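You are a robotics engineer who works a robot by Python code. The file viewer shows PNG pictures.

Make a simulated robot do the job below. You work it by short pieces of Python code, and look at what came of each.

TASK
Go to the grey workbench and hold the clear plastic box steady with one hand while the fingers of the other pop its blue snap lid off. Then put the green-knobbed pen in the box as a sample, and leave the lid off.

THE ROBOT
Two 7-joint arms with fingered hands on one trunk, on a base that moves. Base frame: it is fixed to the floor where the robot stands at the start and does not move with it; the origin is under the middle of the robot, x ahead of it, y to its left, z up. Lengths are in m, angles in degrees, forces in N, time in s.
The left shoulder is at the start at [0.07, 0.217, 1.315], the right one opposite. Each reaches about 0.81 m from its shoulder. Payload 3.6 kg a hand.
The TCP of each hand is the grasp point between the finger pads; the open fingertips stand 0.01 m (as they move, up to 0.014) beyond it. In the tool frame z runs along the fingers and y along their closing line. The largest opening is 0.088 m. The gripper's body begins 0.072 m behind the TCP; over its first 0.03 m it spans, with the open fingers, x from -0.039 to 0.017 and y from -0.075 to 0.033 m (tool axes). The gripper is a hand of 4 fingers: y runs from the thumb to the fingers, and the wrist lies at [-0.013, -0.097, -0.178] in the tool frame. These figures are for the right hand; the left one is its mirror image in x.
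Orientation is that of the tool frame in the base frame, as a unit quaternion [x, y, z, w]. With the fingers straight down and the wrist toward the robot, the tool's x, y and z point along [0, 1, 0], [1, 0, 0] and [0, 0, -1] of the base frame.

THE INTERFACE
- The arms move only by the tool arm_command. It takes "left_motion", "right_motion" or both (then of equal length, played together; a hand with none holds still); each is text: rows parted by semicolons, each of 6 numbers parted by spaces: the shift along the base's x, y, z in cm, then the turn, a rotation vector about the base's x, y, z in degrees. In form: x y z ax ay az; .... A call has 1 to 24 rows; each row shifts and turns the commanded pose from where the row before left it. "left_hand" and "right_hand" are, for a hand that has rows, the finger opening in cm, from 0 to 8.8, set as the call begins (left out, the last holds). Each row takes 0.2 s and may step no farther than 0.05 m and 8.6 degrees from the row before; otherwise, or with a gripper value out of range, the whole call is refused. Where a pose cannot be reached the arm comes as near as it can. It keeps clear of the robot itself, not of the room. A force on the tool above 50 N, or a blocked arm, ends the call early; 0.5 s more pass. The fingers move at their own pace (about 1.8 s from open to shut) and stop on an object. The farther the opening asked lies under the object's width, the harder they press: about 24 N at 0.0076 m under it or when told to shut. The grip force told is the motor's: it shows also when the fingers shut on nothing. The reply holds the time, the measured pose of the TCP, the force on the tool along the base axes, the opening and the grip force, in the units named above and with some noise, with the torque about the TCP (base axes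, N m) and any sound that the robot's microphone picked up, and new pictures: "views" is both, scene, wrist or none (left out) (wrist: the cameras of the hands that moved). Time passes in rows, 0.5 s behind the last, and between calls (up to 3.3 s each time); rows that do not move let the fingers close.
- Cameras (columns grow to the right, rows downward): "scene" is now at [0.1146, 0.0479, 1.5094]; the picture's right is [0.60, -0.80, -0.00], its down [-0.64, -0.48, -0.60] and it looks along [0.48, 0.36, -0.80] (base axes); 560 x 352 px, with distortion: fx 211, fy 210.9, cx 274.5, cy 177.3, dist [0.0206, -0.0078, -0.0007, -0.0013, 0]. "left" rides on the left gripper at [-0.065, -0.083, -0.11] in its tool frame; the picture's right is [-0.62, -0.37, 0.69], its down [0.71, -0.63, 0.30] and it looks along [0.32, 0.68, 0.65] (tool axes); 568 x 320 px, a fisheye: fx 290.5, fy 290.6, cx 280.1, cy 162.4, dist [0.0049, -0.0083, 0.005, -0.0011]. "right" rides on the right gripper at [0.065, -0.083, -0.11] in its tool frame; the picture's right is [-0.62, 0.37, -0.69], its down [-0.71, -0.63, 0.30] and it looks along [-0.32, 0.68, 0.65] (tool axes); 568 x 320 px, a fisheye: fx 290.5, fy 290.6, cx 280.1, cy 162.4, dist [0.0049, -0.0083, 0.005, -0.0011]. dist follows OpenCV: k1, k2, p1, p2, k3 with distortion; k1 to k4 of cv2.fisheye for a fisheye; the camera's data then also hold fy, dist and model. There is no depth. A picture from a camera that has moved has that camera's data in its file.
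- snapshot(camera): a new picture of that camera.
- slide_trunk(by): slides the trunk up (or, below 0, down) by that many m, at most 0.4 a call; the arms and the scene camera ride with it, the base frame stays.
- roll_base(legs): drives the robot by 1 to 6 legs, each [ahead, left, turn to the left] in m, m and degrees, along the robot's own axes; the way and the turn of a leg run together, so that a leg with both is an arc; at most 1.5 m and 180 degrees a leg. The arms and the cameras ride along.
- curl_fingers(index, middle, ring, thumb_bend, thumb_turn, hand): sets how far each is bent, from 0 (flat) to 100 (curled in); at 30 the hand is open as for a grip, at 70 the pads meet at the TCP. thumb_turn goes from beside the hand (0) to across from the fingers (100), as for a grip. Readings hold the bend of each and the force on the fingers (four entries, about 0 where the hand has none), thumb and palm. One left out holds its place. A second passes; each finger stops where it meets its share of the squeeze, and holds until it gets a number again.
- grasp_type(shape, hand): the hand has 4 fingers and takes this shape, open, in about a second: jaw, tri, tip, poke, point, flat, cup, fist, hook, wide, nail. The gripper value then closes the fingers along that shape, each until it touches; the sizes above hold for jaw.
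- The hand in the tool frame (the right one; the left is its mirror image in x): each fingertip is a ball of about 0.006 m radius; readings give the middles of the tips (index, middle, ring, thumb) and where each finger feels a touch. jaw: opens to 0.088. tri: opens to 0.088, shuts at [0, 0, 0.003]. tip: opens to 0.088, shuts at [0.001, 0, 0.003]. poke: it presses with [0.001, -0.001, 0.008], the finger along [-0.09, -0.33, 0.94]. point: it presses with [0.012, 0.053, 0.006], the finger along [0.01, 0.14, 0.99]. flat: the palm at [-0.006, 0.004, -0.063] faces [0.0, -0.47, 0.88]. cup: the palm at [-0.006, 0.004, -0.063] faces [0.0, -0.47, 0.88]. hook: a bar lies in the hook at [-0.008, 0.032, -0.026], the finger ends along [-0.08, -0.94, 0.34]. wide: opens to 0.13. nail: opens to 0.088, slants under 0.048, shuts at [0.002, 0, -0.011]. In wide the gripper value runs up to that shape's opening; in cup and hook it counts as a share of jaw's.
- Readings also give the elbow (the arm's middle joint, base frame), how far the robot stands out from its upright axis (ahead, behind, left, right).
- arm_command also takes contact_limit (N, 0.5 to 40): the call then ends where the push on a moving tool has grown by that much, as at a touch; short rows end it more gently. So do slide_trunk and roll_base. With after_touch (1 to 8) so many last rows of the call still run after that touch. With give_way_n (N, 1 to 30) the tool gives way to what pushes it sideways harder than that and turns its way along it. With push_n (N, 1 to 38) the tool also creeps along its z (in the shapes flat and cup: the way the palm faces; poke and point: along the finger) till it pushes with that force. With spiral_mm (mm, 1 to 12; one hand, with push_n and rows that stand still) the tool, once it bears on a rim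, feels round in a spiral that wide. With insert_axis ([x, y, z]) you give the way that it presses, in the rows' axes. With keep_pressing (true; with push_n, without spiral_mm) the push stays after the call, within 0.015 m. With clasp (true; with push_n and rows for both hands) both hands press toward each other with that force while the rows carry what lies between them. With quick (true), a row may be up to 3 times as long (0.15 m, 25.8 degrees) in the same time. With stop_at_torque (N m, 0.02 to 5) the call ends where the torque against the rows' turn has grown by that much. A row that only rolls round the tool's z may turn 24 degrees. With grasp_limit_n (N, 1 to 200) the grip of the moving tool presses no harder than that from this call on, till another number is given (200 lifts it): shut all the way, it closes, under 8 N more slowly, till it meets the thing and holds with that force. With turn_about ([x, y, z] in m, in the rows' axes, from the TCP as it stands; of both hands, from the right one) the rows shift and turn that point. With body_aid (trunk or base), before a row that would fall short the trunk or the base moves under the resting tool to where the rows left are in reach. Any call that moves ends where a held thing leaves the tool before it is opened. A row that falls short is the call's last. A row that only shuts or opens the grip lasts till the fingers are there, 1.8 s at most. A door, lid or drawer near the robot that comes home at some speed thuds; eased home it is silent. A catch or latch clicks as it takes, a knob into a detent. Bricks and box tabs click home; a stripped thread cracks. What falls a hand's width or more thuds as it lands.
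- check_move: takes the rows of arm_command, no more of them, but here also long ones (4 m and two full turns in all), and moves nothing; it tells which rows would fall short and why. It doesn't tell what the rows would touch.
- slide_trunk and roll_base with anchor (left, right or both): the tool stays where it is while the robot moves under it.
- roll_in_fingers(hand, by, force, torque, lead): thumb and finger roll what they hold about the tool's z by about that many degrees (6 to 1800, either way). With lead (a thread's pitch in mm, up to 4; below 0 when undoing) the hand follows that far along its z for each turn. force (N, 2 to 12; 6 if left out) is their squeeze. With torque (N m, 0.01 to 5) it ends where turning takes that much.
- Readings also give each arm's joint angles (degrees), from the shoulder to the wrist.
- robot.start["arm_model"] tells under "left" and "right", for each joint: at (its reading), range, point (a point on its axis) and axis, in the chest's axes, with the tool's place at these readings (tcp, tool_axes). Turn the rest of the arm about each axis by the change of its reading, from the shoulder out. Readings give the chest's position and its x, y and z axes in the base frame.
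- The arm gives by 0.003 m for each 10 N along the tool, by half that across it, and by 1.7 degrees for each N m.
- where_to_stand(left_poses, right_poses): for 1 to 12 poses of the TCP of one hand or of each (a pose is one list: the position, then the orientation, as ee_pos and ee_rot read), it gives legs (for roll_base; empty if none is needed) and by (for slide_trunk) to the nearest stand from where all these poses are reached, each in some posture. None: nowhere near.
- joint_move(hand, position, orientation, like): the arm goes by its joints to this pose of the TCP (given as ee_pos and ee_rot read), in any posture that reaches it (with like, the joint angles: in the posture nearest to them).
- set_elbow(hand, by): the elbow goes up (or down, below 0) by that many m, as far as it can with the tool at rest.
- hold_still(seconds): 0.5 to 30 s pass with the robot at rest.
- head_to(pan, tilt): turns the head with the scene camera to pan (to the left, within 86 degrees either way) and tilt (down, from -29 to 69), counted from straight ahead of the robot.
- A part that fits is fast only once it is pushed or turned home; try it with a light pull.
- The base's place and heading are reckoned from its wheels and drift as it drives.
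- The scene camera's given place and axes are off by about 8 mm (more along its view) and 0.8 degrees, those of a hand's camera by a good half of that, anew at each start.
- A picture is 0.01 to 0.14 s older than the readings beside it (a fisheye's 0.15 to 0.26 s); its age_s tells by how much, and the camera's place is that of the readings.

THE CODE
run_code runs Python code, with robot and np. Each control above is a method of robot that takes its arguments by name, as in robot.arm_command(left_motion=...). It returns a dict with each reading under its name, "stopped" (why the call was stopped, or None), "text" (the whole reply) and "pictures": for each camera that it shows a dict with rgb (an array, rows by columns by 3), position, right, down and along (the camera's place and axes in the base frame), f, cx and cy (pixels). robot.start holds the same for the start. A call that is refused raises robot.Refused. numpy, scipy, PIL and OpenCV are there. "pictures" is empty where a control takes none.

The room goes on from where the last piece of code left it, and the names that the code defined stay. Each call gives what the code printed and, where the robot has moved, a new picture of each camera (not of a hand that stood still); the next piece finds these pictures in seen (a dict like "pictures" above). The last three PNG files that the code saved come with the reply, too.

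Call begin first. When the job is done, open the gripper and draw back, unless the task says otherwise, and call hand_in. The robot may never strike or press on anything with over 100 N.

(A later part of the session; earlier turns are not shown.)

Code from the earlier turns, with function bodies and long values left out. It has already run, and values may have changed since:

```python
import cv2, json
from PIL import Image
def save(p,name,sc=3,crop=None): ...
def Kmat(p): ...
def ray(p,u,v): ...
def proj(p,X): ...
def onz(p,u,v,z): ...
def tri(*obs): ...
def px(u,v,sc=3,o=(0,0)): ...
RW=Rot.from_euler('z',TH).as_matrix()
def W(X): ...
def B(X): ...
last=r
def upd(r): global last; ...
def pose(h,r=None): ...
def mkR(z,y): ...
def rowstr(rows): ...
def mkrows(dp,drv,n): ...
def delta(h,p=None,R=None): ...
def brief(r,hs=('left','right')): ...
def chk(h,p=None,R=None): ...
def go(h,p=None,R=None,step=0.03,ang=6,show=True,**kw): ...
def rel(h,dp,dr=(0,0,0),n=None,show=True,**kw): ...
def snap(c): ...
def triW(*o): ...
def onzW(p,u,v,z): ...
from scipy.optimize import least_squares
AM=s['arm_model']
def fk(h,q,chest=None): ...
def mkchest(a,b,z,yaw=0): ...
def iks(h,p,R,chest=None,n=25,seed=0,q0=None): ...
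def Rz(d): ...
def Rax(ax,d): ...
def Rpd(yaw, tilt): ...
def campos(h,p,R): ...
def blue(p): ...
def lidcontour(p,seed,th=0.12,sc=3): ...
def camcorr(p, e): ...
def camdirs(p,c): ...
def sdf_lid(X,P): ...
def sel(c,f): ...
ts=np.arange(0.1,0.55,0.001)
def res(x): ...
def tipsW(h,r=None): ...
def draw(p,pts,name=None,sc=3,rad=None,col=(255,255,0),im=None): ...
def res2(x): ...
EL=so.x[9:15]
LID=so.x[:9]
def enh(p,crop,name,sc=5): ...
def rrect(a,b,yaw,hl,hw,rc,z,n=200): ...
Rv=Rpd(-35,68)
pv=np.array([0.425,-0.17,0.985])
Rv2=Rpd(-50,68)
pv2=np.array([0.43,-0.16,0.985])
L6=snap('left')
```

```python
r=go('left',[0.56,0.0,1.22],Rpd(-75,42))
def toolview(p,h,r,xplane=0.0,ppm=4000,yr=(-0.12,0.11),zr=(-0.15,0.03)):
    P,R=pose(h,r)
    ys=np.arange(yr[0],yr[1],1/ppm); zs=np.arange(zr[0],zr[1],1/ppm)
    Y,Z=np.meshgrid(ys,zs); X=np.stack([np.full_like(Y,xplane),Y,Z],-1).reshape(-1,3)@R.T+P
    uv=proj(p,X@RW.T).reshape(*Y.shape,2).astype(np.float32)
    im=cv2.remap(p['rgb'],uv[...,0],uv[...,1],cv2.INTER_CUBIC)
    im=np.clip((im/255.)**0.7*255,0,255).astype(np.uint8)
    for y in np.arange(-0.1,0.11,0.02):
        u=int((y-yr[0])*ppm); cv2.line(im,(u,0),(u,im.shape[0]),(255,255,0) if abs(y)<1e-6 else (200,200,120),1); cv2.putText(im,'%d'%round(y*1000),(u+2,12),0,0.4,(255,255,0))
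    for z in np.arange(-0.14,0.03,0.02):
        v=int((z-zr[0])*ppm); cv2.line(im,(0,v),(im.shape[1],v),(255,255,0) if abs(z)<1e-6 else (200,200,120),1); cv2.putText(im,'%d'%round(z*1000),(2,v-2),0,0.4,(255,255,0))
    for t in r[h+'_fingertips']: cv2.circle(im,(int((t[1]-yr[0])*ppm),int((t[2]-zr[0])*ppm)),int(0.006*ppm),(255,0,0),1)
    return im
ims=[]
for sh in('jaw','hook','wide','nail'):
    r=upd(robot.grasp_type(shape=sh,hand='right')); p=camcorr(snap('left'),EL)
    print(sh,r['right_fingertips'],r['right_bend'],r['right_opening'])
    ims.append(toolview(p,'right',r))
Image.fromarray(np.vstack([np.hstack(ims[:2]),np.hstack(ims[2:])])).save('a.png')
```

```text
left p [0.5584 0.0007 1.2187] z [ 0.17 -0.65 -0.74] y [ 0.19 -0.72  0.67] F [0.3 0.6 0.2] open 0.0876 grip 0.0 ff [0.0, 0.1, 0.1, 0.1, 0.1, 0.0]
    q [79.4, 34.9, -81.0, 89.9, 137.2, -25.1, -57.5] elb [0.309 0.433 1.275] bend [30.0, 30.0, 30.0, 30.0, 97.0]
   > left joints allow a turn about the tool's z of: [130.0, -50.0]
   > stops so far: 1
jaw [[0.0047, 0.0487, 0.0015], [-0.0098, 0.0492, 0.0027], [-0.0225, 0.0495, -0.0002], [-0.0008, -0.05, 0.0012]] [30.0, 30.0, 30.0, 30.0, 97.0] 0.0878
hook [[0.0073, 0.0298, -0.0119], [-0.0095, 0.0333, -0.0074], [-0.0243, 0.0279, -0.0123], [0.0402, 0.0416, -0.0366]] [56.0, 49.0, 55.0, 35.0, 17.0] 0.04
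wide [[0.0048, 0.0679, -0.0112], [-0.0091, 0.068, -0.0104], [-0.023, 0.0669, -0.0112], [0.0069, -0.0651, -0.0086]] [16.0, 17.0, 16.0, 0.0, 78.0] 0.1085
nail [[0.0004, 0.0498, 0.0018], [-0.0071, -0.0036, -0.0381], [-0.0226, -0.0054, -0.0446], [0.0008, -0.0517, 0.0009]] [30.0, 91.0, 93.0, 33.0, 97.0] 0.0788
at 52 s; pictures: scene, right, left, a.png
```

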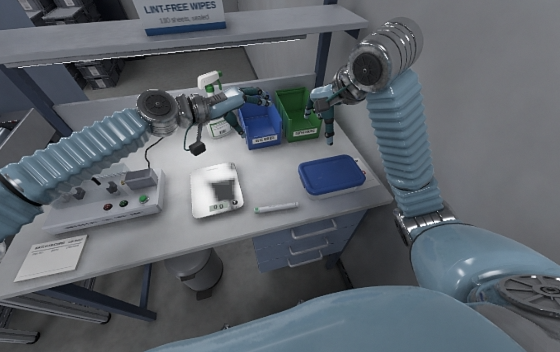

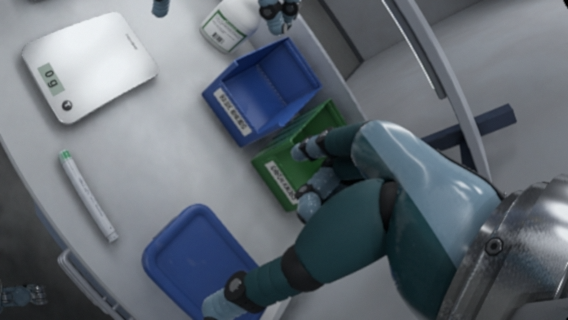

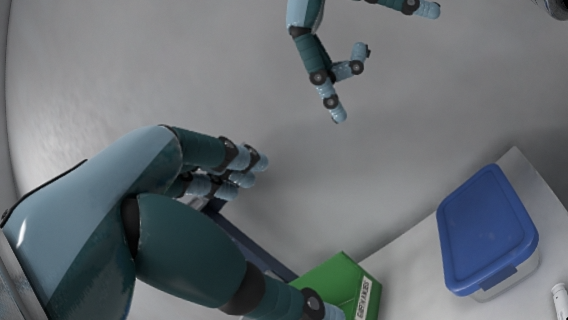

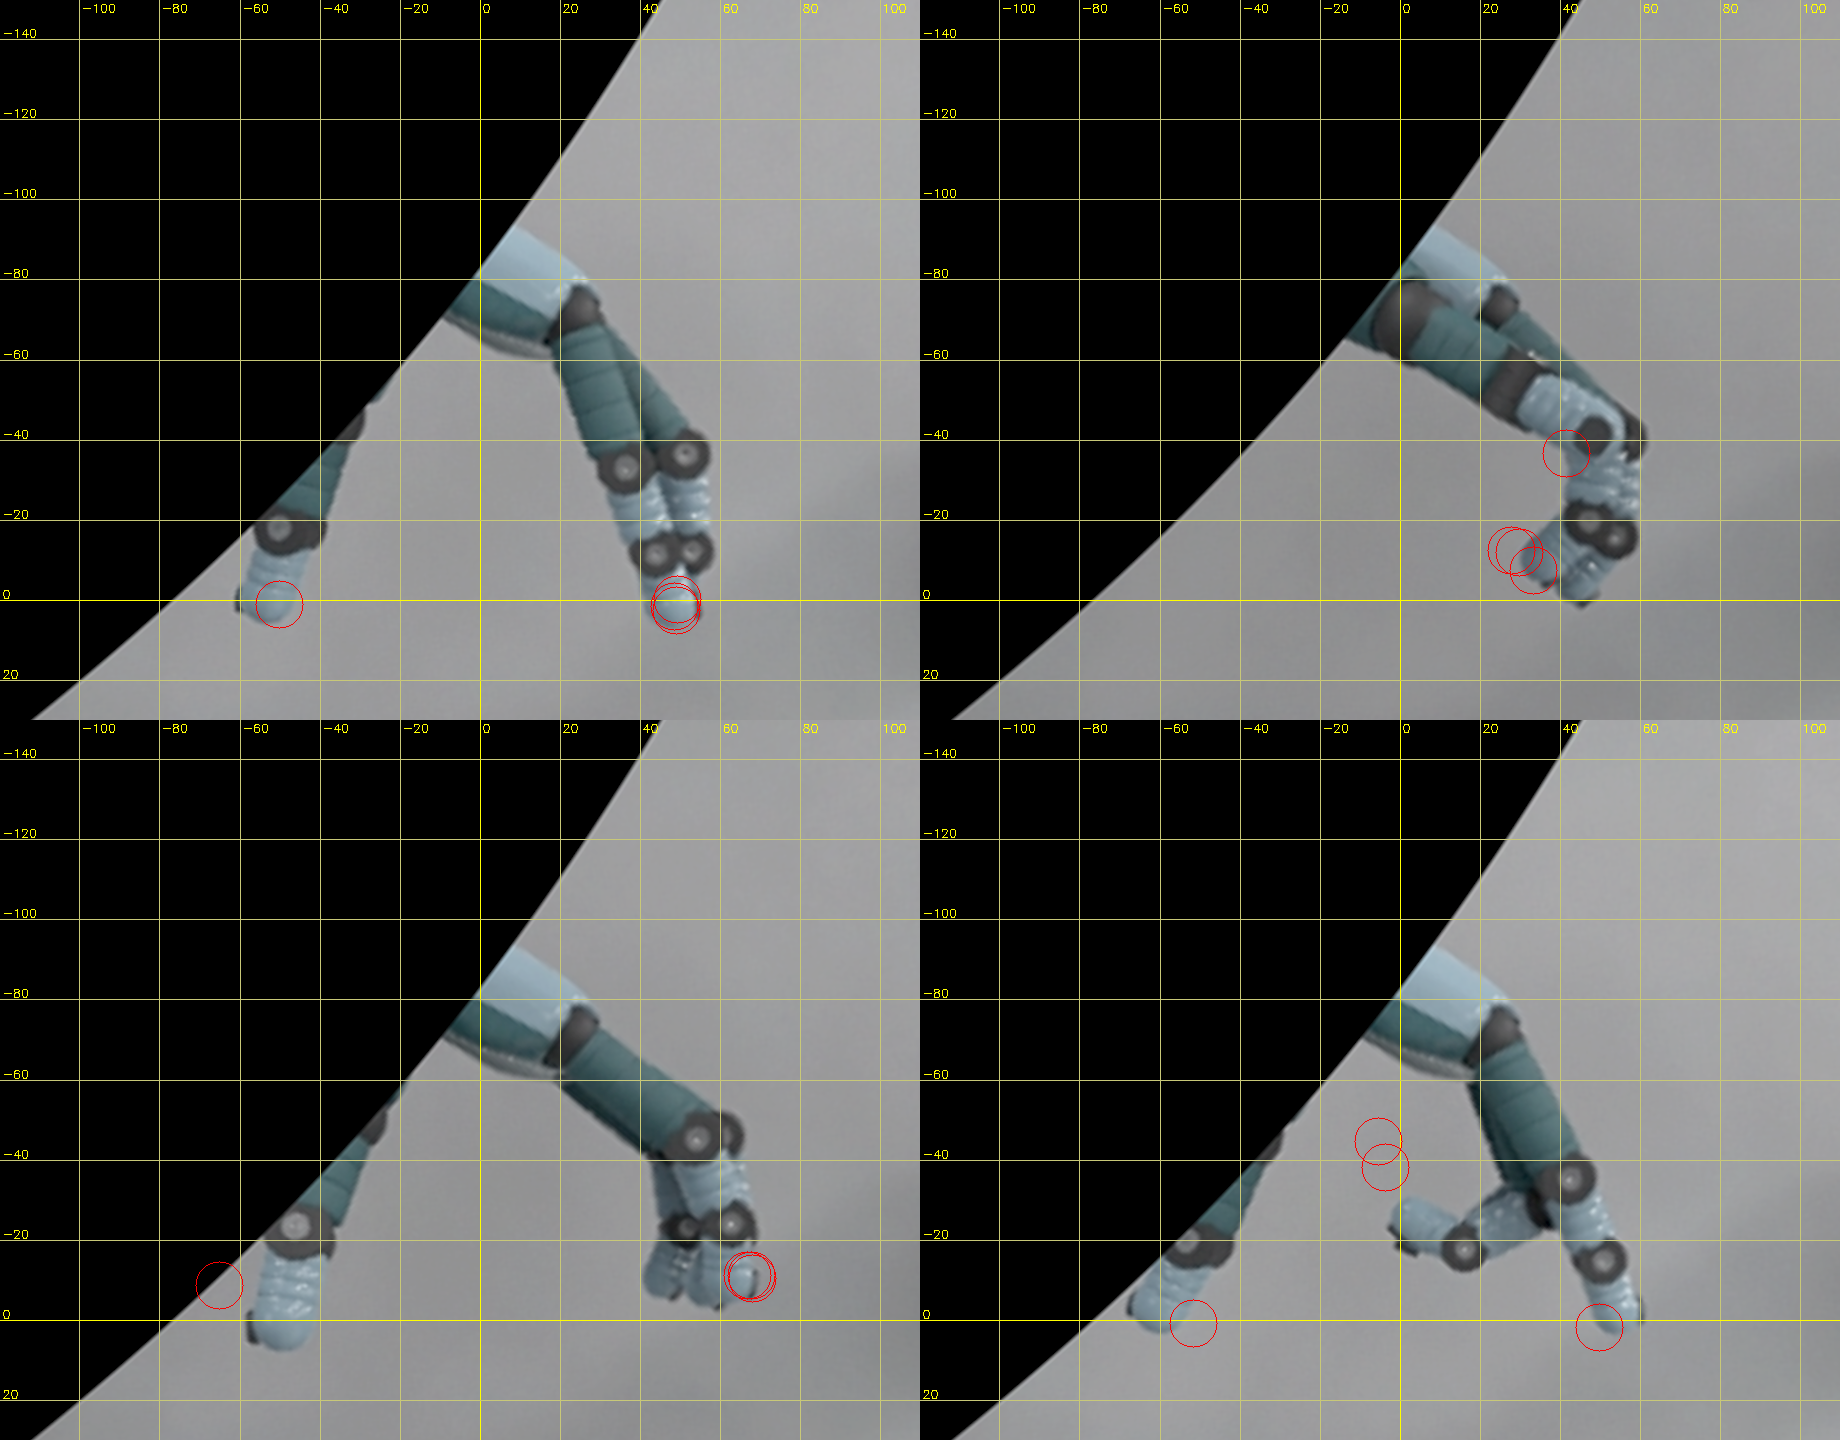

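```python
r=go('left',[0.57,0.01,1.26],Rpd(-85,50))
ims=[]
def shot(n):
    r=upd(robot.hold_still(seconds=1.0)); p=camcorr(snap('left'),EL)
    print(n,r['right_fingertips'],r['right_bend'],r['right_opening']); ims.append(toolview(p,'right',r))
robot.grasp_type(shape='wide',hand='right'); shot('wide')
robot.curl_fingers(index=0,middle=0,ring=0,thumb_bend=0,thumb_turn=100,hand='right'); shot('flat')
robot.grasp_type(shape='hook',hand='right'); shot('hook')
robot.grasp_type(shape='jaw',hand='right'); upd(robot.hold_still(seconds=0.5)); rel('right',[0,0,0],right_hand=2.5,show=False); shot('jaw2.5')
Image.fromarray(np.vstack([np.hstack(ims[:2]),np.hstack(ims[2:])])).save('a.png')
```

```text
left p [0.5703 0.0089 1.2597] z [ 0.07 -0.76 -0.64] y [ 0.05 -0.64  0.76] F [-0.2 -0.2 -0.3] open 0.0876 grip 0.1 ff [0.0, 0.0, 0.0, 0.1, 0.1, 0.1]
    q [70.0, 27.9, -62.3, 77.6, 140.7, -44.9, -68.7] elb [0.315 0.407 1.237] bend [30.0, 30.0, 30.0, 30.0, 97.0]
   > left joints allow a turn about the tool's z of: [70.0, -80.0]
   > stops so far: 1
wide [[0.0051, 0.0698, -0.0117], [-0.0098, 0.0716, -0.0102], [-0.0223, 0.072, -0.0143], [0.0003, -0.071, -0.0141]] [13.0, 15.0, 11.0, 0.0, 100.0] 0.1299
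flat [[0.0101, 0.0818, -0.0211], [-0.0094, 0.088, -0.0153], [-0.0274, 0.082, -0.0205], [0.0021, -0.0653, -0.0047]] [0.0, 1.0, 0.0, 3.0, 95.0] 0.1317
hook [[0.0072, 0.0281, -0.0137], [-0.0094, 0.0319, -0.008], [-0.024, 0.0267, -0.0137], [0.0423, 0.0403, -0.0357]] [59.0, 53.0, 58.0, 77.0, 14.0] 0.04
jaw2.5 [[0.0052, 0.019, 0.0048], [-0.0092, 0.0171, 0.0034], [-0.023, 0.0184, 0.0004], [0.0001, -0.0199, 0.0029]] [58.0, 59.0, 59.0, 59.0, 100.0] 0.0238
at 66 s; pictures: scene, right, left, a.png
```

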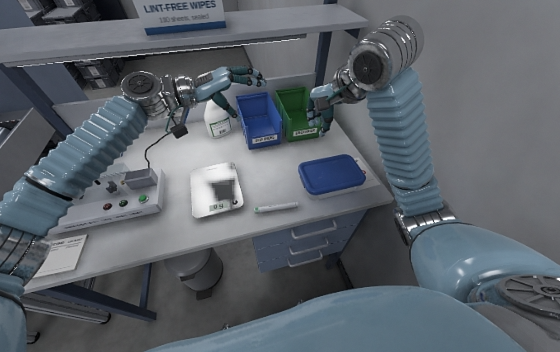

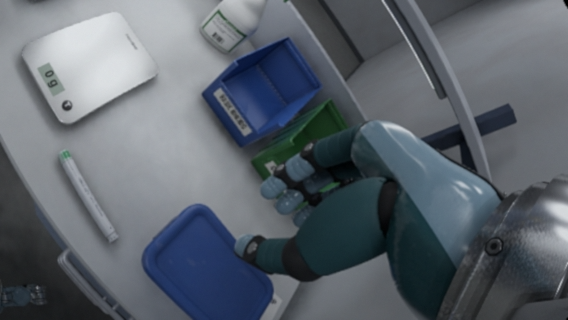

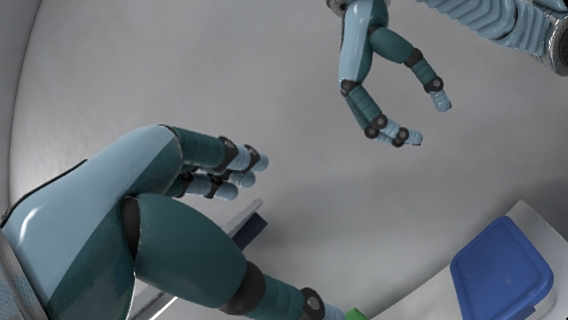

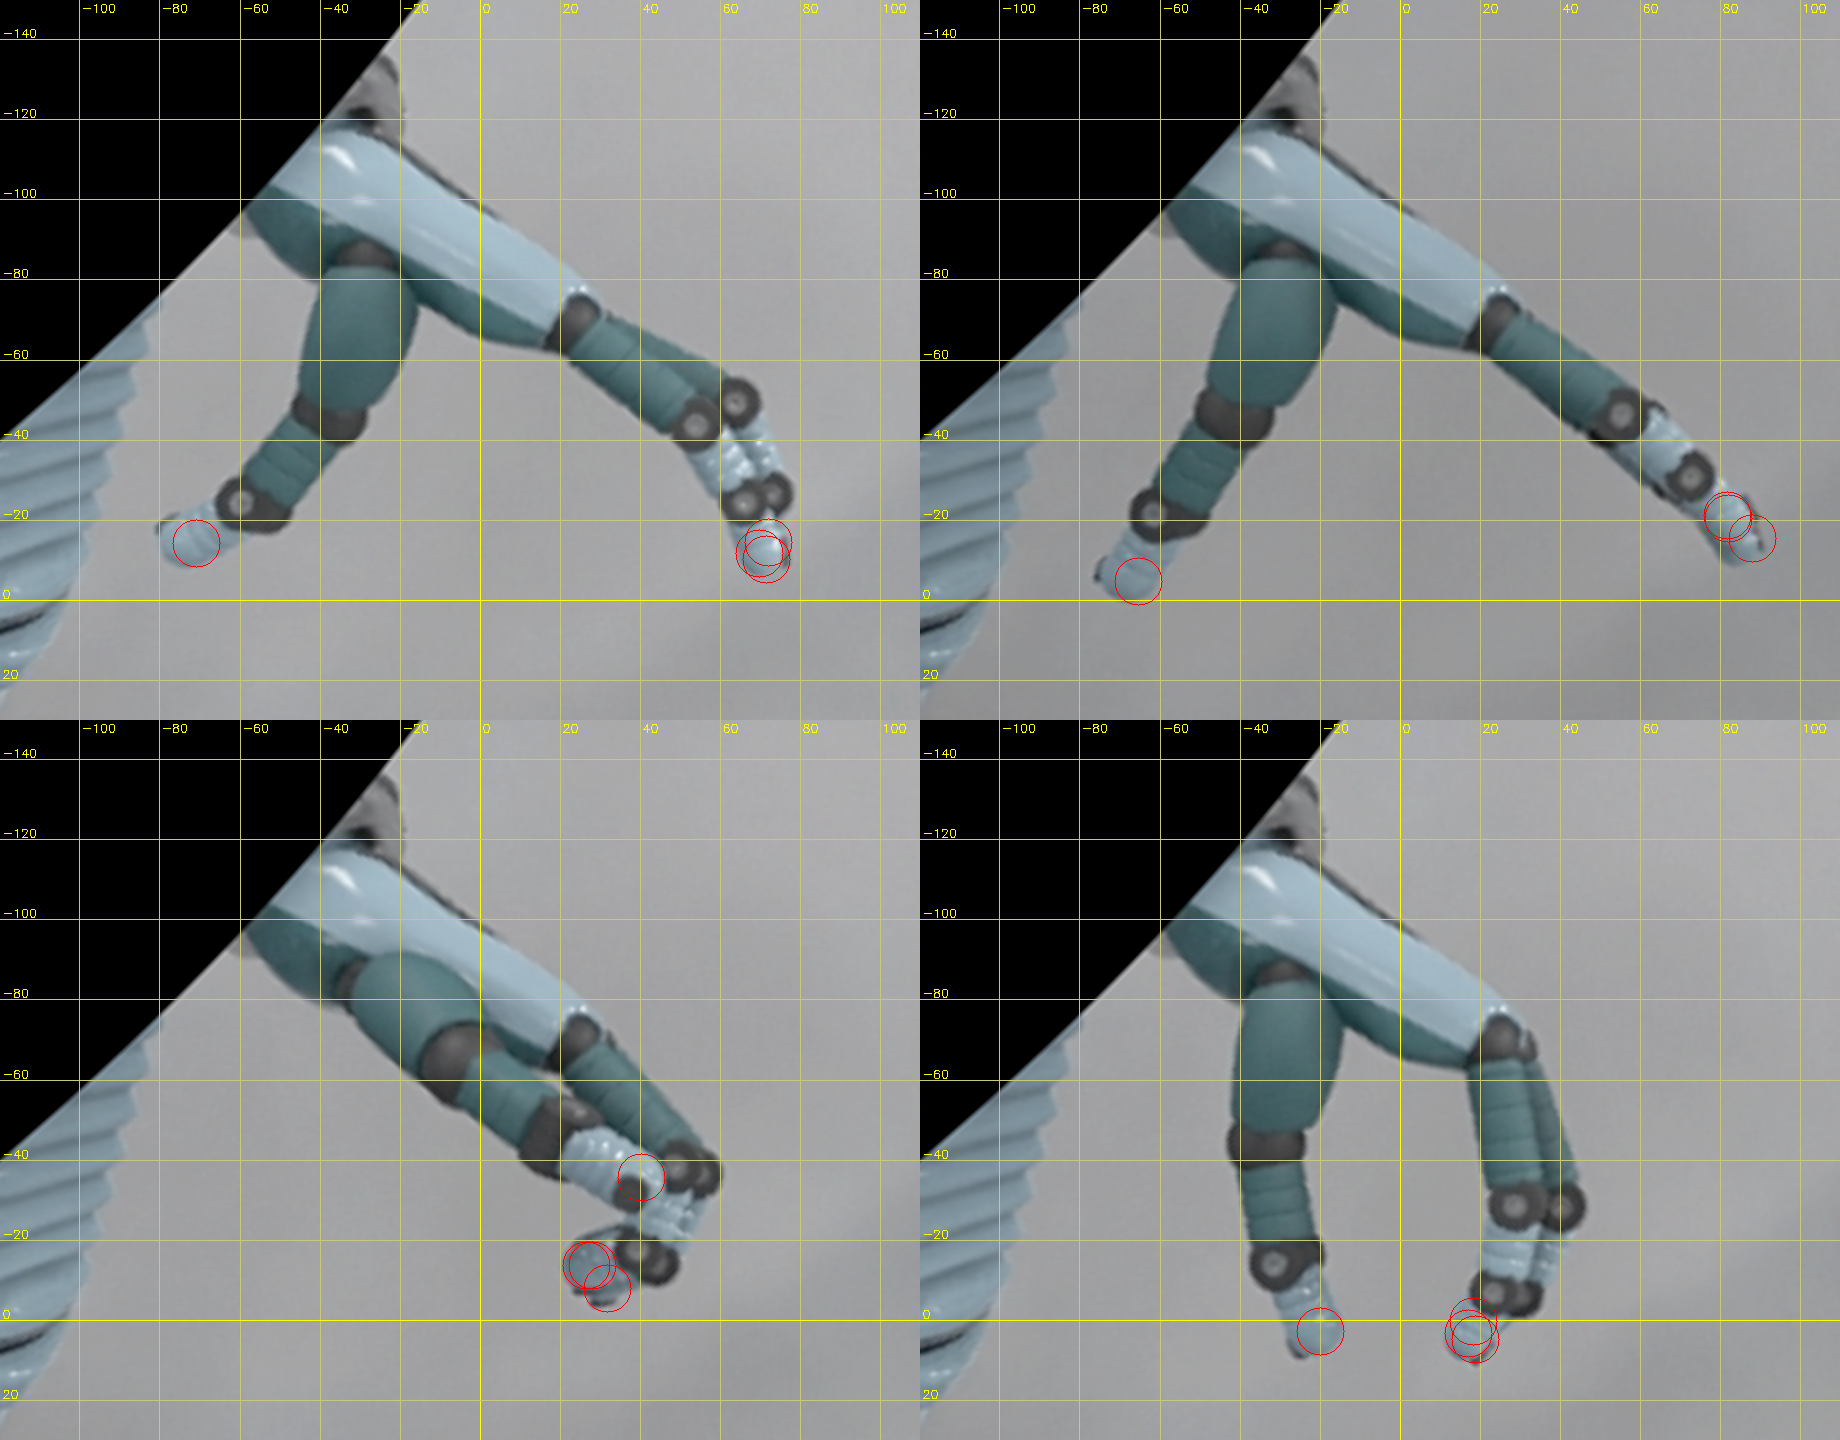

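```python
def Rhook(side,al): # side=+1: left tab (outward = +b), -1: right tab
    al=np.radians(al); return mkR([0,-side*np.sin(al),-np.cos(al)],[0,side*np.cos(al),-np.sin(al)])
def family(h,p,R,chest,n=10):
    """solutions over swivel: fix q3 (upper-arm roll) and solve the rest"""
    rg=np.array(AM[h]['range']); out=[]
    sols=iks(h,np.array(p),R,chest,n=n)
    for q,e,w in sols:
        m=np.min(np.minimum(q-rg[:,0],rg[:,1]-q)); out.append((m,q,e,w))
    out.sort(key=lambda t:-t[0]); return out
print(W(last['chest position']))
tests=[('right',[0.538,-0.171,0.938],Rhook(1,40)),('right',[0.556,-0.315,0.938],Rhook(-1,30)),('left',[0.51,-0.235,0.952],Rpd(-20,38))]
import time; t=time.time()
for ch in [(0.02,0.05,1.26,0),(0.02,0.03,1.28,-10)]:
    print(ch)
    for h,p,R in tests:
        print(' ',h,p)
        for o in family(h,p,R,mkchest(*ch),n=8)[:4]: print('     ',o)
print(time.time()-t)
```

```text
[0.0005 0.0785 1.3146]
(0.02, 0.05, 1.26, 0)
  right [0.538, -0.171, 0.938]
      (np.float64(29.0), array([  67.,   42.,  -80.,   86., -108.,   86.,  134.]), array([ 0.3  , -0.332,  1.179]), array([ 0.551, -0.131,  1.136]))
      (np.float64(20.0), array([ 54.,  38., -61.,  86.,  60., -95., -50.]), array([ 0.287, -0.319,  1.135]), array([ 0.551, -0.131,  1.136]))
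      (np.float64(3.0), array([ 29., -16.,   9.,  86., 157., 112.,  80.]), array([ 0.244, -0.095,  1.039]), array([ 0.551, -0.131,  1.136]))
      (np.float64(3.0), array([  29.,  -16.,    9.,   86.,  -23., -112., -100.]), array([ 0.244, -0.095,  1.039]), array([ 0.551, -0.131,  1.136]))
  right [0.556, -0.315, 0.938]
      (np.float64(37.0), array([  77.,   62.,  -93.,   82., -101.,   78.,  -68.]), array([ 0.24 , -0.399,  1.224]), array([ 0.543, -0.32 ,  1.14 ]))
      (np.float64(30.0), array([  95.,   60., -117.,   82.,   89.,  -70.,  112.]), array([ 0.252, -0.394,  1.26 ]), array([ 0.543, -0.32 ,  1.14 ]))
      (np.float64(26.0), array([  52.,   59.,  -57.,   82., -115.,   89.,  -72.]), array([ 0.229, -0.392,  1.17 ]), array([ 0.543, -0.32 ,  1.14 ]))
      (np.float64(25.0), array([ 48.,  58., -52.,  82.,  62., -90., 107.]), array([ 0.227, -0.389,  1.162]), array([ 0.543, -0.32 ,  1.14 ]))
  left [0.51, -0.235, 0.952]
      (np.float64(5.0), array([ 46., -18., -88.,  62., -30., -61.,  88.]), array([0.274, 0.153, 1.084]), array([ 0.34 , -0.16 ,  1.032]))
      (np.float64(3.0), array([ 33., -20., -74.,  62., -44., -55.,  78.]), array([0.235, 0.146, 1.055]), array([ 0.34 , -0.16 ,  1.032]))
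      (np.float64(3.0), array([ 34., -20., -75.,  62., -44., -55.,  79.]), array([0.237, 0.147, 1.056]), array([ 0.34 , -0.16 ,  1.032]))
(0.02, 0.03, 1.28, -10)
  right [0.538, -0.171, 0.938]
      (np.float64(34.0), array([ 74.,  21., -91.,  71.,  76., -81., -49.]), array([ 0.292, -0.314,  1.205]), array([ 0.551, -0.131,  1.136]))
      (np.float64(30.0), array([  68.,   21.,  -82.,   71., -112.,   85.,  129.]), array([ 0.286, -0.311,  1.184]), array([ 0.551, -0.131,  1.136]))
      (np.float64(21.0), array([ 56.,  17., -62.,  71.,  52., -94., -56.]), array([ 0.27 , -0.293,  1.138]), array([ 0.551, -0.131,  1.136]))
      (np.float64(3.0), array([ 33., -20.,  -2.,  71., 161., 105.,  88.]), array([ 0.232, -0.131,  1.078]), array([ 0.551, -0.131,  1.136]))
  right [0.556, -0.315, 0.938]
      (np.float64(35.0), array([ 73.,  42., -87.,  70.,  74., -80., 110.]), array([ 0.237, -0.394,  1.215]), array([ 0.543, -0.32 ,  1.14 ]))
      (np.float64(29.0), array([  63.,   40.,  -71.,   70., -116.,   86.,  -72.]), array([ 0.23 , -0.388,  1.184]), array([ 0.543, -0.32 ,  1.14 ]))
      (np.float64(27.0), array([ 60.,  39., -66.,  70.,  61., -88., 107.]), array([ 0.228, -0.385,  1.175]), array([ 0.543, -0.32 ,  1.14 ]))
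      (np.float64(20.0), array([  96.,   36., -127.,   70.,  -80.,   64.,  -69.]), array([ 0.261, -0.379,  1.288]), array([ 0.543, -0.32 ,  1.14 ]))
  left [0.51, -0.235, 0.952]
      (np.float64(15.0), array([ 23.,  -8., -62.,  76., -52., -55.,  74.]), array([0.232, 0.146, 1.037]), array([ 0.34 , -0.16 ,  1.032]))
      (np.float64(3.0), array([  8., -20., -44.,  76., -68., -41.,  63.]), array([0.161, 0.11 , 1.031]), array([ 0.34 , -0.16 ,  1.032]))
7.18954610824585
at 66 s; pictures: none, as the robot has not moved
```

```python
def Rgrip(th,yaw=0): th=np.radians(th); return Rz(yaw)@mkR([0,-np.cos(th),-np.sin(th)],[1,0,0])
tests=[('left',[0.556,-0.168,0.954],Rhook(1,60)),('right',[0.503,-0.235,0.950],Rpd(0,45)),('left',[0.547,-0.18,0.93],Rgrip(25)),('right',[0.556,-0.315,0.938],Rhook(-1,30))]
for ch in [(0.0,0.08,1.25,-15),(0.0,0.12,1.25,-25)]:
    print(ch)
    for h,p,R in tests:
        print(' ',h,p)
        for o in family(h,p,R,mkchest(*ch),n=12)[:6]: print('     ',o)
```

```text
(0.0, 0.08, 1.25, -15)
  left [0.556, -0.168, 0.954]
      (np.float64(32.0), array([ 76.,   9., -91.,  59., -90.,  60., -27.]), array([0.389, 0.217, 1.184]), array([ 0.543, -0.062,  1.127]))
      (np.float64(26.0), array([  57.,    3.,  -55.,   59., -122.,   77.,  -33.]), array([0.355, 0.201, 1.112]), array([ 0.543, -0.062,  1.127]))
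      (np.float64(21.0), array([ 67.,   8., -74.,  59.,  75., -68., 151.]), array([0.377, 0.215, 1.149]), array([ 0.543, -0.063,  1.127]))
      (np.float64(14.0), array([ 46.,  -9., -29.,  59.,  31., -87., 137.]), array([0.313, 0.161, 1.079]), array([ 0.543, -0.063,  1.127]))
      (np.float64(10.0), array([ 44., -13., -22.,  59.,  23., -89., 133.]), array([0.302, 0.147, 1.075]), array([ 0.543, -0.063,  1.127]))
  right [0.503, -0.235, 0.95]
      (np.float64(35.0), array([ -3.,  34., -19., 109., -14., -16.,  45.]), array([-0.012, -0.295,  1.014]), array([ 0.309, -0.248,  1.007]))
      (np.float64(35.0), array([ 34.,  61., -69., 109., -47., -34., 111.]), array([ 0.045, -0.395,  1.125]), array([ 0.309, -0.248,  1.007]))
      (np.float64(35.0), array([ -1.,  37., -22., 109., -21., -17.,  55.]), array([-0.009, -0.308,  1.023]), array([ 0.309, -0.248,  1.007]))
      (np.float64(35.0), array([  4.,  45., -30., 109., -35., -20.,  77.]), array([ 0.   , -0.339,  1.047]), array([ 0.309, -0.248,  1.007]))
      (np.float64(32.0), array([ 55.,  63., -93., 109., 132.,  41., -59.]), array([ 0.071, -0.405,  1.16 ]), array([ 0.309, -0.248,  1.007]))
      (np.float64(8.0), array([  -1.,   39.,  -23.,  109.,  156.,   17., -120.]), array([-0.008, -0.314,  1.027]), array([ 0.309, -0.248,  1.007]))
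  left [0.547, -0.18, 0.93]
      (np.float64(34.0), array([ 30.,  11., -51.,  78.,   3., -22., 102.]), array([0.278, 0.26 , 1.018]), array([ 0.45 , -0.014,  0.994]))
      (np.float64(34.0), array([ 30.,  11., -53.,  78.,   2., -22., 105.]), array([0.282, 0.262, 1.021]), array([ 0.45 , -0.014,  0.994]))
      (np.float64(29.0), array([ 24.,   6., -43.,  78.,   9., -23.,  86.]), array([0.255, 0.245, 1.006]), array([ 0.45 , -0.014,  0.994]))
      (np.float64(17.0), array([ 16.,  -6., -27.,  78.,  19., -26.,  57.]), array([0.211, 0.205, 0.994]), array([ 0.45 , -0.014,  0.994]))
      (np.float64(4.0), array([  74.,   16., -115.,   78.,  -24.,  -31., -168.]), array([0.388, 0.255, 1.164]), array([ 0.45 , -0.014,  0.994]))
      (np.float64(3.0), array([  74.,   16., -114.,   78.,  -23.,  -31., -169.]), array([0.388, 0.255, 1.164]), array([ 0.45 , -0.014,  0.994]))
  right [0.556, -0.315, 0.938]
      (np.float64(39.0), array([  87.,   28., -108.,   49.,  -86.,   74.,  -83.]), array([ 0.231, -0.317,  1.227]), array([ 0.543, -0.32 ,  1.14 ]))
      (np.float64(35.0), array([  88.,   28., -112.,   49.,   97.,  -73.,   97.]), array([ 0.233, -0.316,  1.232]), array([ 0.543, -0.32 ,  1.14 ]))
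      (np.float64(30.0), array([  72.,   29.,  -74.,   49., -113.,   85.,  -85.]), array([ 0.222, -0.316,  1.178]), array([ 0.543, -0.32 ,  1.14 ]))
      (np.float64(24.0), array([  64.,   25.,  -54.,   49., -131.,   91.,  -89.]), array([ 0.22 , -0.303,  1.149]), array([ 0.543, -0.32 ,  1.14 ]))
      (np.float64(23.0), array([ 62.,  24., -51.,  49.,  47., -92.,  90.]), array([ 0.22 , -0.3  ,  1.145]), array([ 0.543, -0.32 ,  1.14 ]))
      (np.float64(17.0), array([ 55.,  15., -26.,  49.,  23., -98.,  82.]), array([ 0.224, -0.268,  1.117]), array([ 0.543, -0.32 ,  1.14 ]))
(0.0, 0.12, 1.25, -25)
  left [0.556, -0.168, 0.954]
      (np.float64(34.0), array([  54.,   11.,  -52.,   65., -124.,   77.,  -27.]), array([0.382, 0.217, 1.103]), array([ 0.543, -0.062,  1.127]))
      (np.float64(17.0), array([  44.,   -1.,  -28.,   65., -147.,   87.,  -37.]), array([0.338, 0.182, 1.068]), array([ 0.543, -0.062,  1.127]))
      (np.float64(15.0), array([ 63.,  16., -68.,  65.,  70., -69., 157.]), array([0.403, 0.229, 1.136]), array([ 0.543, -0.063,  1.127]))
      (np.float64(15.0), array([ 100.,   10., -132.,   65.,  -47.,   39.,  -30.]), array([0.416, 0.194, 1.279]), array([ 0.543, -0.062,  1.127]))
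      (np.float64(14.0), array([ 64.,  17., -70.,  65.,  71., -69., 158.]), array([0.405, 0.23 , 1.14 ]), array([ 0.543, -0.063,  1.127]))
      (np.float64(14.0), array([ 41.,  -9., -16.,  65.,  20., -90., 136.]), array([0.313, 0.156, 1.062]), array([ 0.543, -0.063,  1.127]))
  right [0.503, -0.235, 0.95]
      (np.float64(46.0), array([ 13.,  33., -32.,  98.,   4., -11.,  31.]), array([-0.015, -0.264,  1.021]), array([ 0.309, -0.248,  1.007]))
      (np.float64(46.0), array([ 12.,  31., -29.,  98.,  12., -12.,  20.]), array([-0.015, -0.255,  1.015]), array([ 0.309, -0.248,  1.007]))
      (np.float64(46.0), array([ 21.,  40., -43.,  98., -26., -13.,  70.]), array([-0.009, -0.297,  1.048]), array([ 0.309, -0.248,  1.007]))
      (np.float64(4.0), array([  5., -19.,  12.,  98.,  49., -42., -68.]), array([ 0.052, -0.051,  0.989]), array([ 0.309, -0.248,  1.007]))
      (np.float64(3.0), array([  10.,   29.,  -27.,   98., -161.,   12., -169.]), array([-0.015, -0.246,  1.009]), array([ 0.309, -0.247,  1.008]))
      (np.float64(3.0), array([  11.,   29.,  -27.,   98., -161.,   12., -168.]), array([-0.015, -0.249,  1.011]), array([ 0.309, -0.249,  1.008]))
  left [0.547, -0.18, 0.93]
      (np.float64(42.0), array([ 32.,  19., -54.,  82., -11., -26., 125.]), array([0.326, 0.284, 1.03 ]), array([ 0.45 , -0.014,  0.994]))
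      (np.float64(33.0), array([ 22.,  10., -38.,  82.,  -2., -25.,  98.]), array([0.28 , 0.262, 1.002]), array([ 0.45 , -0.014,  0.994]))
      (np.float64(31.0), array([ 20.,   8., -35.,  82.,   0., -25.,  92.]), array([0.27 , 0.256, 0.998]), array([ 0.45 , -0.014,  0.994]))
      (np.float64(23.0), array([ 15.,  -0., -25.,  82.,   7., -26.,  74.]), array([0.239, 0.232, 0.99 ]), array([ 0.45 , -0.014,  0.994]))
      (np.float64(6.0), array([ 56.,  27., -89.,  82., -20., -32., 166.]), array([0.393, 0.285, 1.105]), array([ 0.45 , -0.014,  0.994]))
      (np.float64(6.0), array([  76.,   23., -117.,   82.,  -20.,  -38., -166.]), array([0.421, 0.254, 1.175]), array([ 0.45 , -0.014,  0.994]))
  right [0.556, -0.315, 0.938]
at 66 s; pictures: none, as the robot has not moved
```

```python
ELB_LIM=-0.335
def elb(): return W(last['right_elbow'])
def rgo(p=None,R=None,step=0.02,ang=5,chunk=2,verbose=True,**kw):
    """right arm in short calls, elbow watched against the wall"""
    p0,R0=pose('right'); p=p0 if p is None else np.array(p,float); R=R0 if R is None else R
    dp,dr=delta('right',p,R)
    n=max(1,int(np.ceil(max(np.linalg.norm(dp)/step,np.linalg.norm(dr)/ang))))
    rows=mkrows(dp,dr,n); log=[]
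    while rows:
        r=upd(robot.arm_command(right_motion=rowstr(rows[:chunk]),**kw)); rows=rows[chunk:]
        log.append(round(float(elb()[1]),3))
        if r['stopped'] or 'out of reach' in r['text']: break
        if elb()[1]<ELB_LIM:
            r=upd(robot.set_elbow(hand='right',by=-0.04)); log.append(('set',round(float(elb()[1]),3)))
            if elb()[1]<ELB_LIM-0.015: print('ELBOW near wall, halting'); break
    if verbose: print('elbow b:',log); brief(last,('right',))
    return last
r=go('left',[0.53,0.20,1.19],Rpd(-20,20))
r=rgo([0.53,-0.10,1.13],Rpd(10,45),right_hand=8.8)
```

```text
left p [0.532  0.2006 1.1904] z [ 0.32 -0.12 -0.94] y [ 0.88 -0.32  0.34] F [-0.4  0.5  0.6] open 0.0876 grip 0.0 ff [0.1, 0.0, 0.1, 0.0, 0.0, 0.0]
    q [105.2, 63.8, -104.4, 126.4, 46.7, -47.9, 62.9] elb [0.213 0.534 1.349] bend [30.0, 30.0, 30.0, 30.0, 97.0]
   > left joints allow a turn about the tool's z of: [30.0, -120.0]
   > stops so far: 1
elbow b: [-0.284, -0.285, -0.28, -0.266, -0.254]
right p [ 0.5278 -0.1013  1.1303] z [ 0.69  0.11 -0.71] y [0.7  0.12 0.7 ] F [ 0.   0.6 -0.4] open 0.0818 grip 0.0 ff [0.0, 0.0, 0.1, 0.0, 0.0, 0.0]
    q [-8.7, 25.6, -5.5, 132.6, 4.9, -38.4, 20.0] elb [ 0.062 -0.254  1.061] bend [31.0, 30.0, 30.0, 34.0, 97.0]
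   > right joints allow a turn about the tool's z of: [30.0, -50.0]
   > stops so far: 1
at 74 s; pictures: scene, right, left
```

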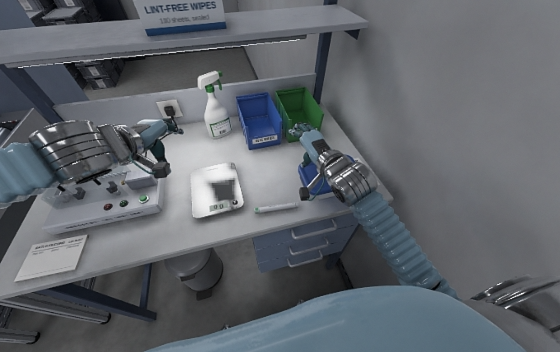

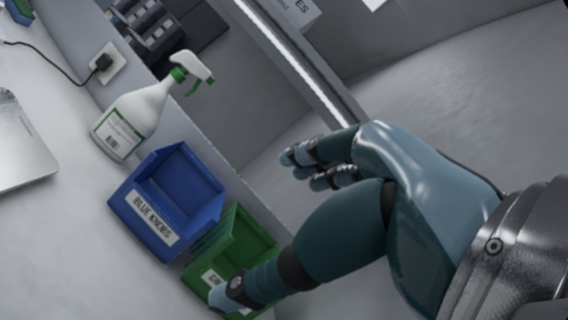

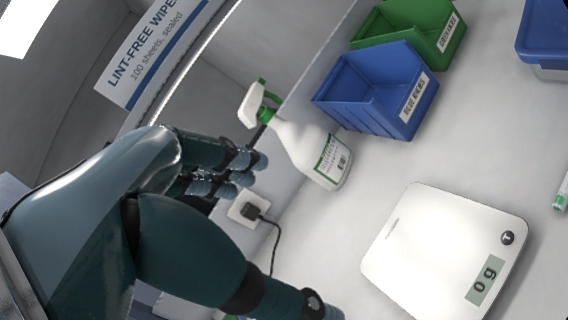

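```python
r=upd(robot.set_elbow(hand='left',by=-0.17)); brief(r,('left',))
r=upd(robot.roll_base(legs=[[0,0,-15]],contact_limit=8)); 
r=upd(robot.slide_trunk(by=-0.05)); brief(r); print(r['robot x, y, heading'],W(r['chest position']),r['stands out'])
r=upd(robot.head_to(pan=-10,tilt=48))
```

```text
left p [0.5314 0.1999 1.1902] z [ 0.32 -0.12 -0.94] y [ 0.88 -0.32  0.34] F [0.6 0.8 0.2] open 0.0876 grip 0.0 ff [0.0, 0.0, 0.1, 0.0, 0.0, 0.0]
    q [40.2, 48.5, -34.3, 126.5, 38.8, -70.6, 35.1] elb [0.214 0.496 1.179] bend [30.0, 30.0, 30.0, 30.0, 97.0]
   > stops so far: 1
left p [0.5443 0.0547 1.1404] z [ 0.27 -0.2  -0.94] y [ 0.77 -0.54  0.34] F [-0.4 -0.6  0.1] open 0.0876 grip 0.1 ff [0.0, 0.0, 0.1, 0.0, 0.1, 0.1]
    q [40.5, 48.5, -34.5, 126.3, 38.8, -70.5, 35.1] elb [0.316 0.42  1.132] bend [30.0, 30.0, 30.0, 30.0, 97.0]
right p [ 0.4618 -0.2355  1.0806] z [ 0.7  -0.07 -0.71] y [ 0.71 -0.07  0.7 ] F [-0.4 -0.3 -0.9] open 0.0818 grip 0.0 ff [0.0, 0.0, 0.1, 0.1, 0.1, 0.0]
    q [-8.5, 26.4, -5.6, 132.6, 4.7, -38.5, 21.0] elb [-0.031 -0.261  1.014] bend [31.0, 30.0, 30.0, 34.0, 97.0]
   > stops so far: 1
[-0.0431, 0.0635, 17.2] [-0.0006  0.0803  1.2649] [0.592, 0.336, 0.49, 0.407]
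at 84 s; pictures: scene, right, left
```

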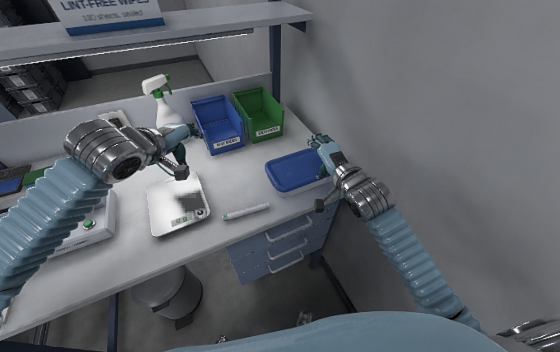

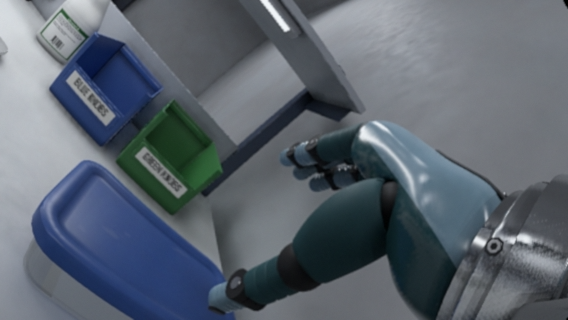

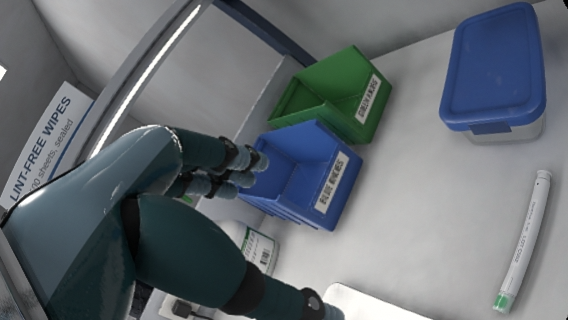

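```python
def lidpts(p,P,e=np.zeros(6),th=0.09,maxd=0.008,tabs=True):
    q=camcorr(p,e); uv=(proj(q,B([P[0],P[1],P[7]]))[0]+.5)*3-.5
    c=lidcontour(p,(int(np.clip(uv[0],0,1703)),int(np.clip(uv[1],0,959))),th=th)[::10]
    c=c[(c[:,0]>4)&(c[:,0]<1699)&(c[:,1]>4)&(c[:,1]<955)]
    D=camdirs(p,c); M=RW.T@np.stack([q['right'],q['down'],q['along']],1)
    X=W(q['position'])+(D@M.T)[:,None,:]*ts[None,:,None]; sd=sdf_lid(X,P); k=sd.argmin(1); Xc=X[np.arange(len(k)),k]
    ok=np.abs(sd.min(1))<maxd
    if tabs: ok&=~((np.abs(Xc[:,0]-P[0])<0.036)&(Xc[:,2]<0.96))
    return c[ok],D[ok]
def silres(p,D,P,e):
    q=camcorr(p,e); M=RW.T@np.stack([q['right'],q['down'],q['along']],1)
    X=W(q['position'])+(D@M.T)[:,None,:]*ts[None,:,None]; return sdf_lid(X,P).min(1)
def fitlid(views,P0):
    ob=[(p,lidpts(p,P0,e)[1],e) for p,e in views]
    f=lambda x:np.concatenate([silres(p,D,np.r_[x,P0[3:]],e)/0.0007 for p,D,e in ob])
    so=least_squares(f,P0[:3],x_scale=0.01,loss='soft_l1'); print('lid',so.x,'rms mm',0.7*np.sqrt(np.mean(so.fun**2)),len(so.fun))
    return np.r_[so.x,P0[3:]]
def showlid(p,e,P,extra=None,name=None):
    c=camcorr(p,e); im=draw(c,rrect(*P[:6],P[6])); im=draw(c,rrect(*P[:3],P[3]-0.001,P[4]-0.001,P[5],P[7]-0.001),im=im,col=(255,0,0))
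    if extra is not None: im=draw(c,extra,im=im,rad=0.006,col=(0,255,0))
    if name: Image.fromarray(im).save(name)
    return im
L7=snap('left');R7=snap('right')
LID0=LID.copy()
LID=fitlid([(L7,EL)],LID)
showlid(L7,EL,LID,tipsW('left'),'a.png'); showlid(R7,np.zeros(6),LID,tipsW('right'),'b.png');
r=upd(robot.hold_still(seconds=0.5))
```

```text
lid [ 0.5474 -0.2478  0.0105] rms mm 0.9418540792105353 98
at 88 s; pictures: scene, a.png, b.png
```

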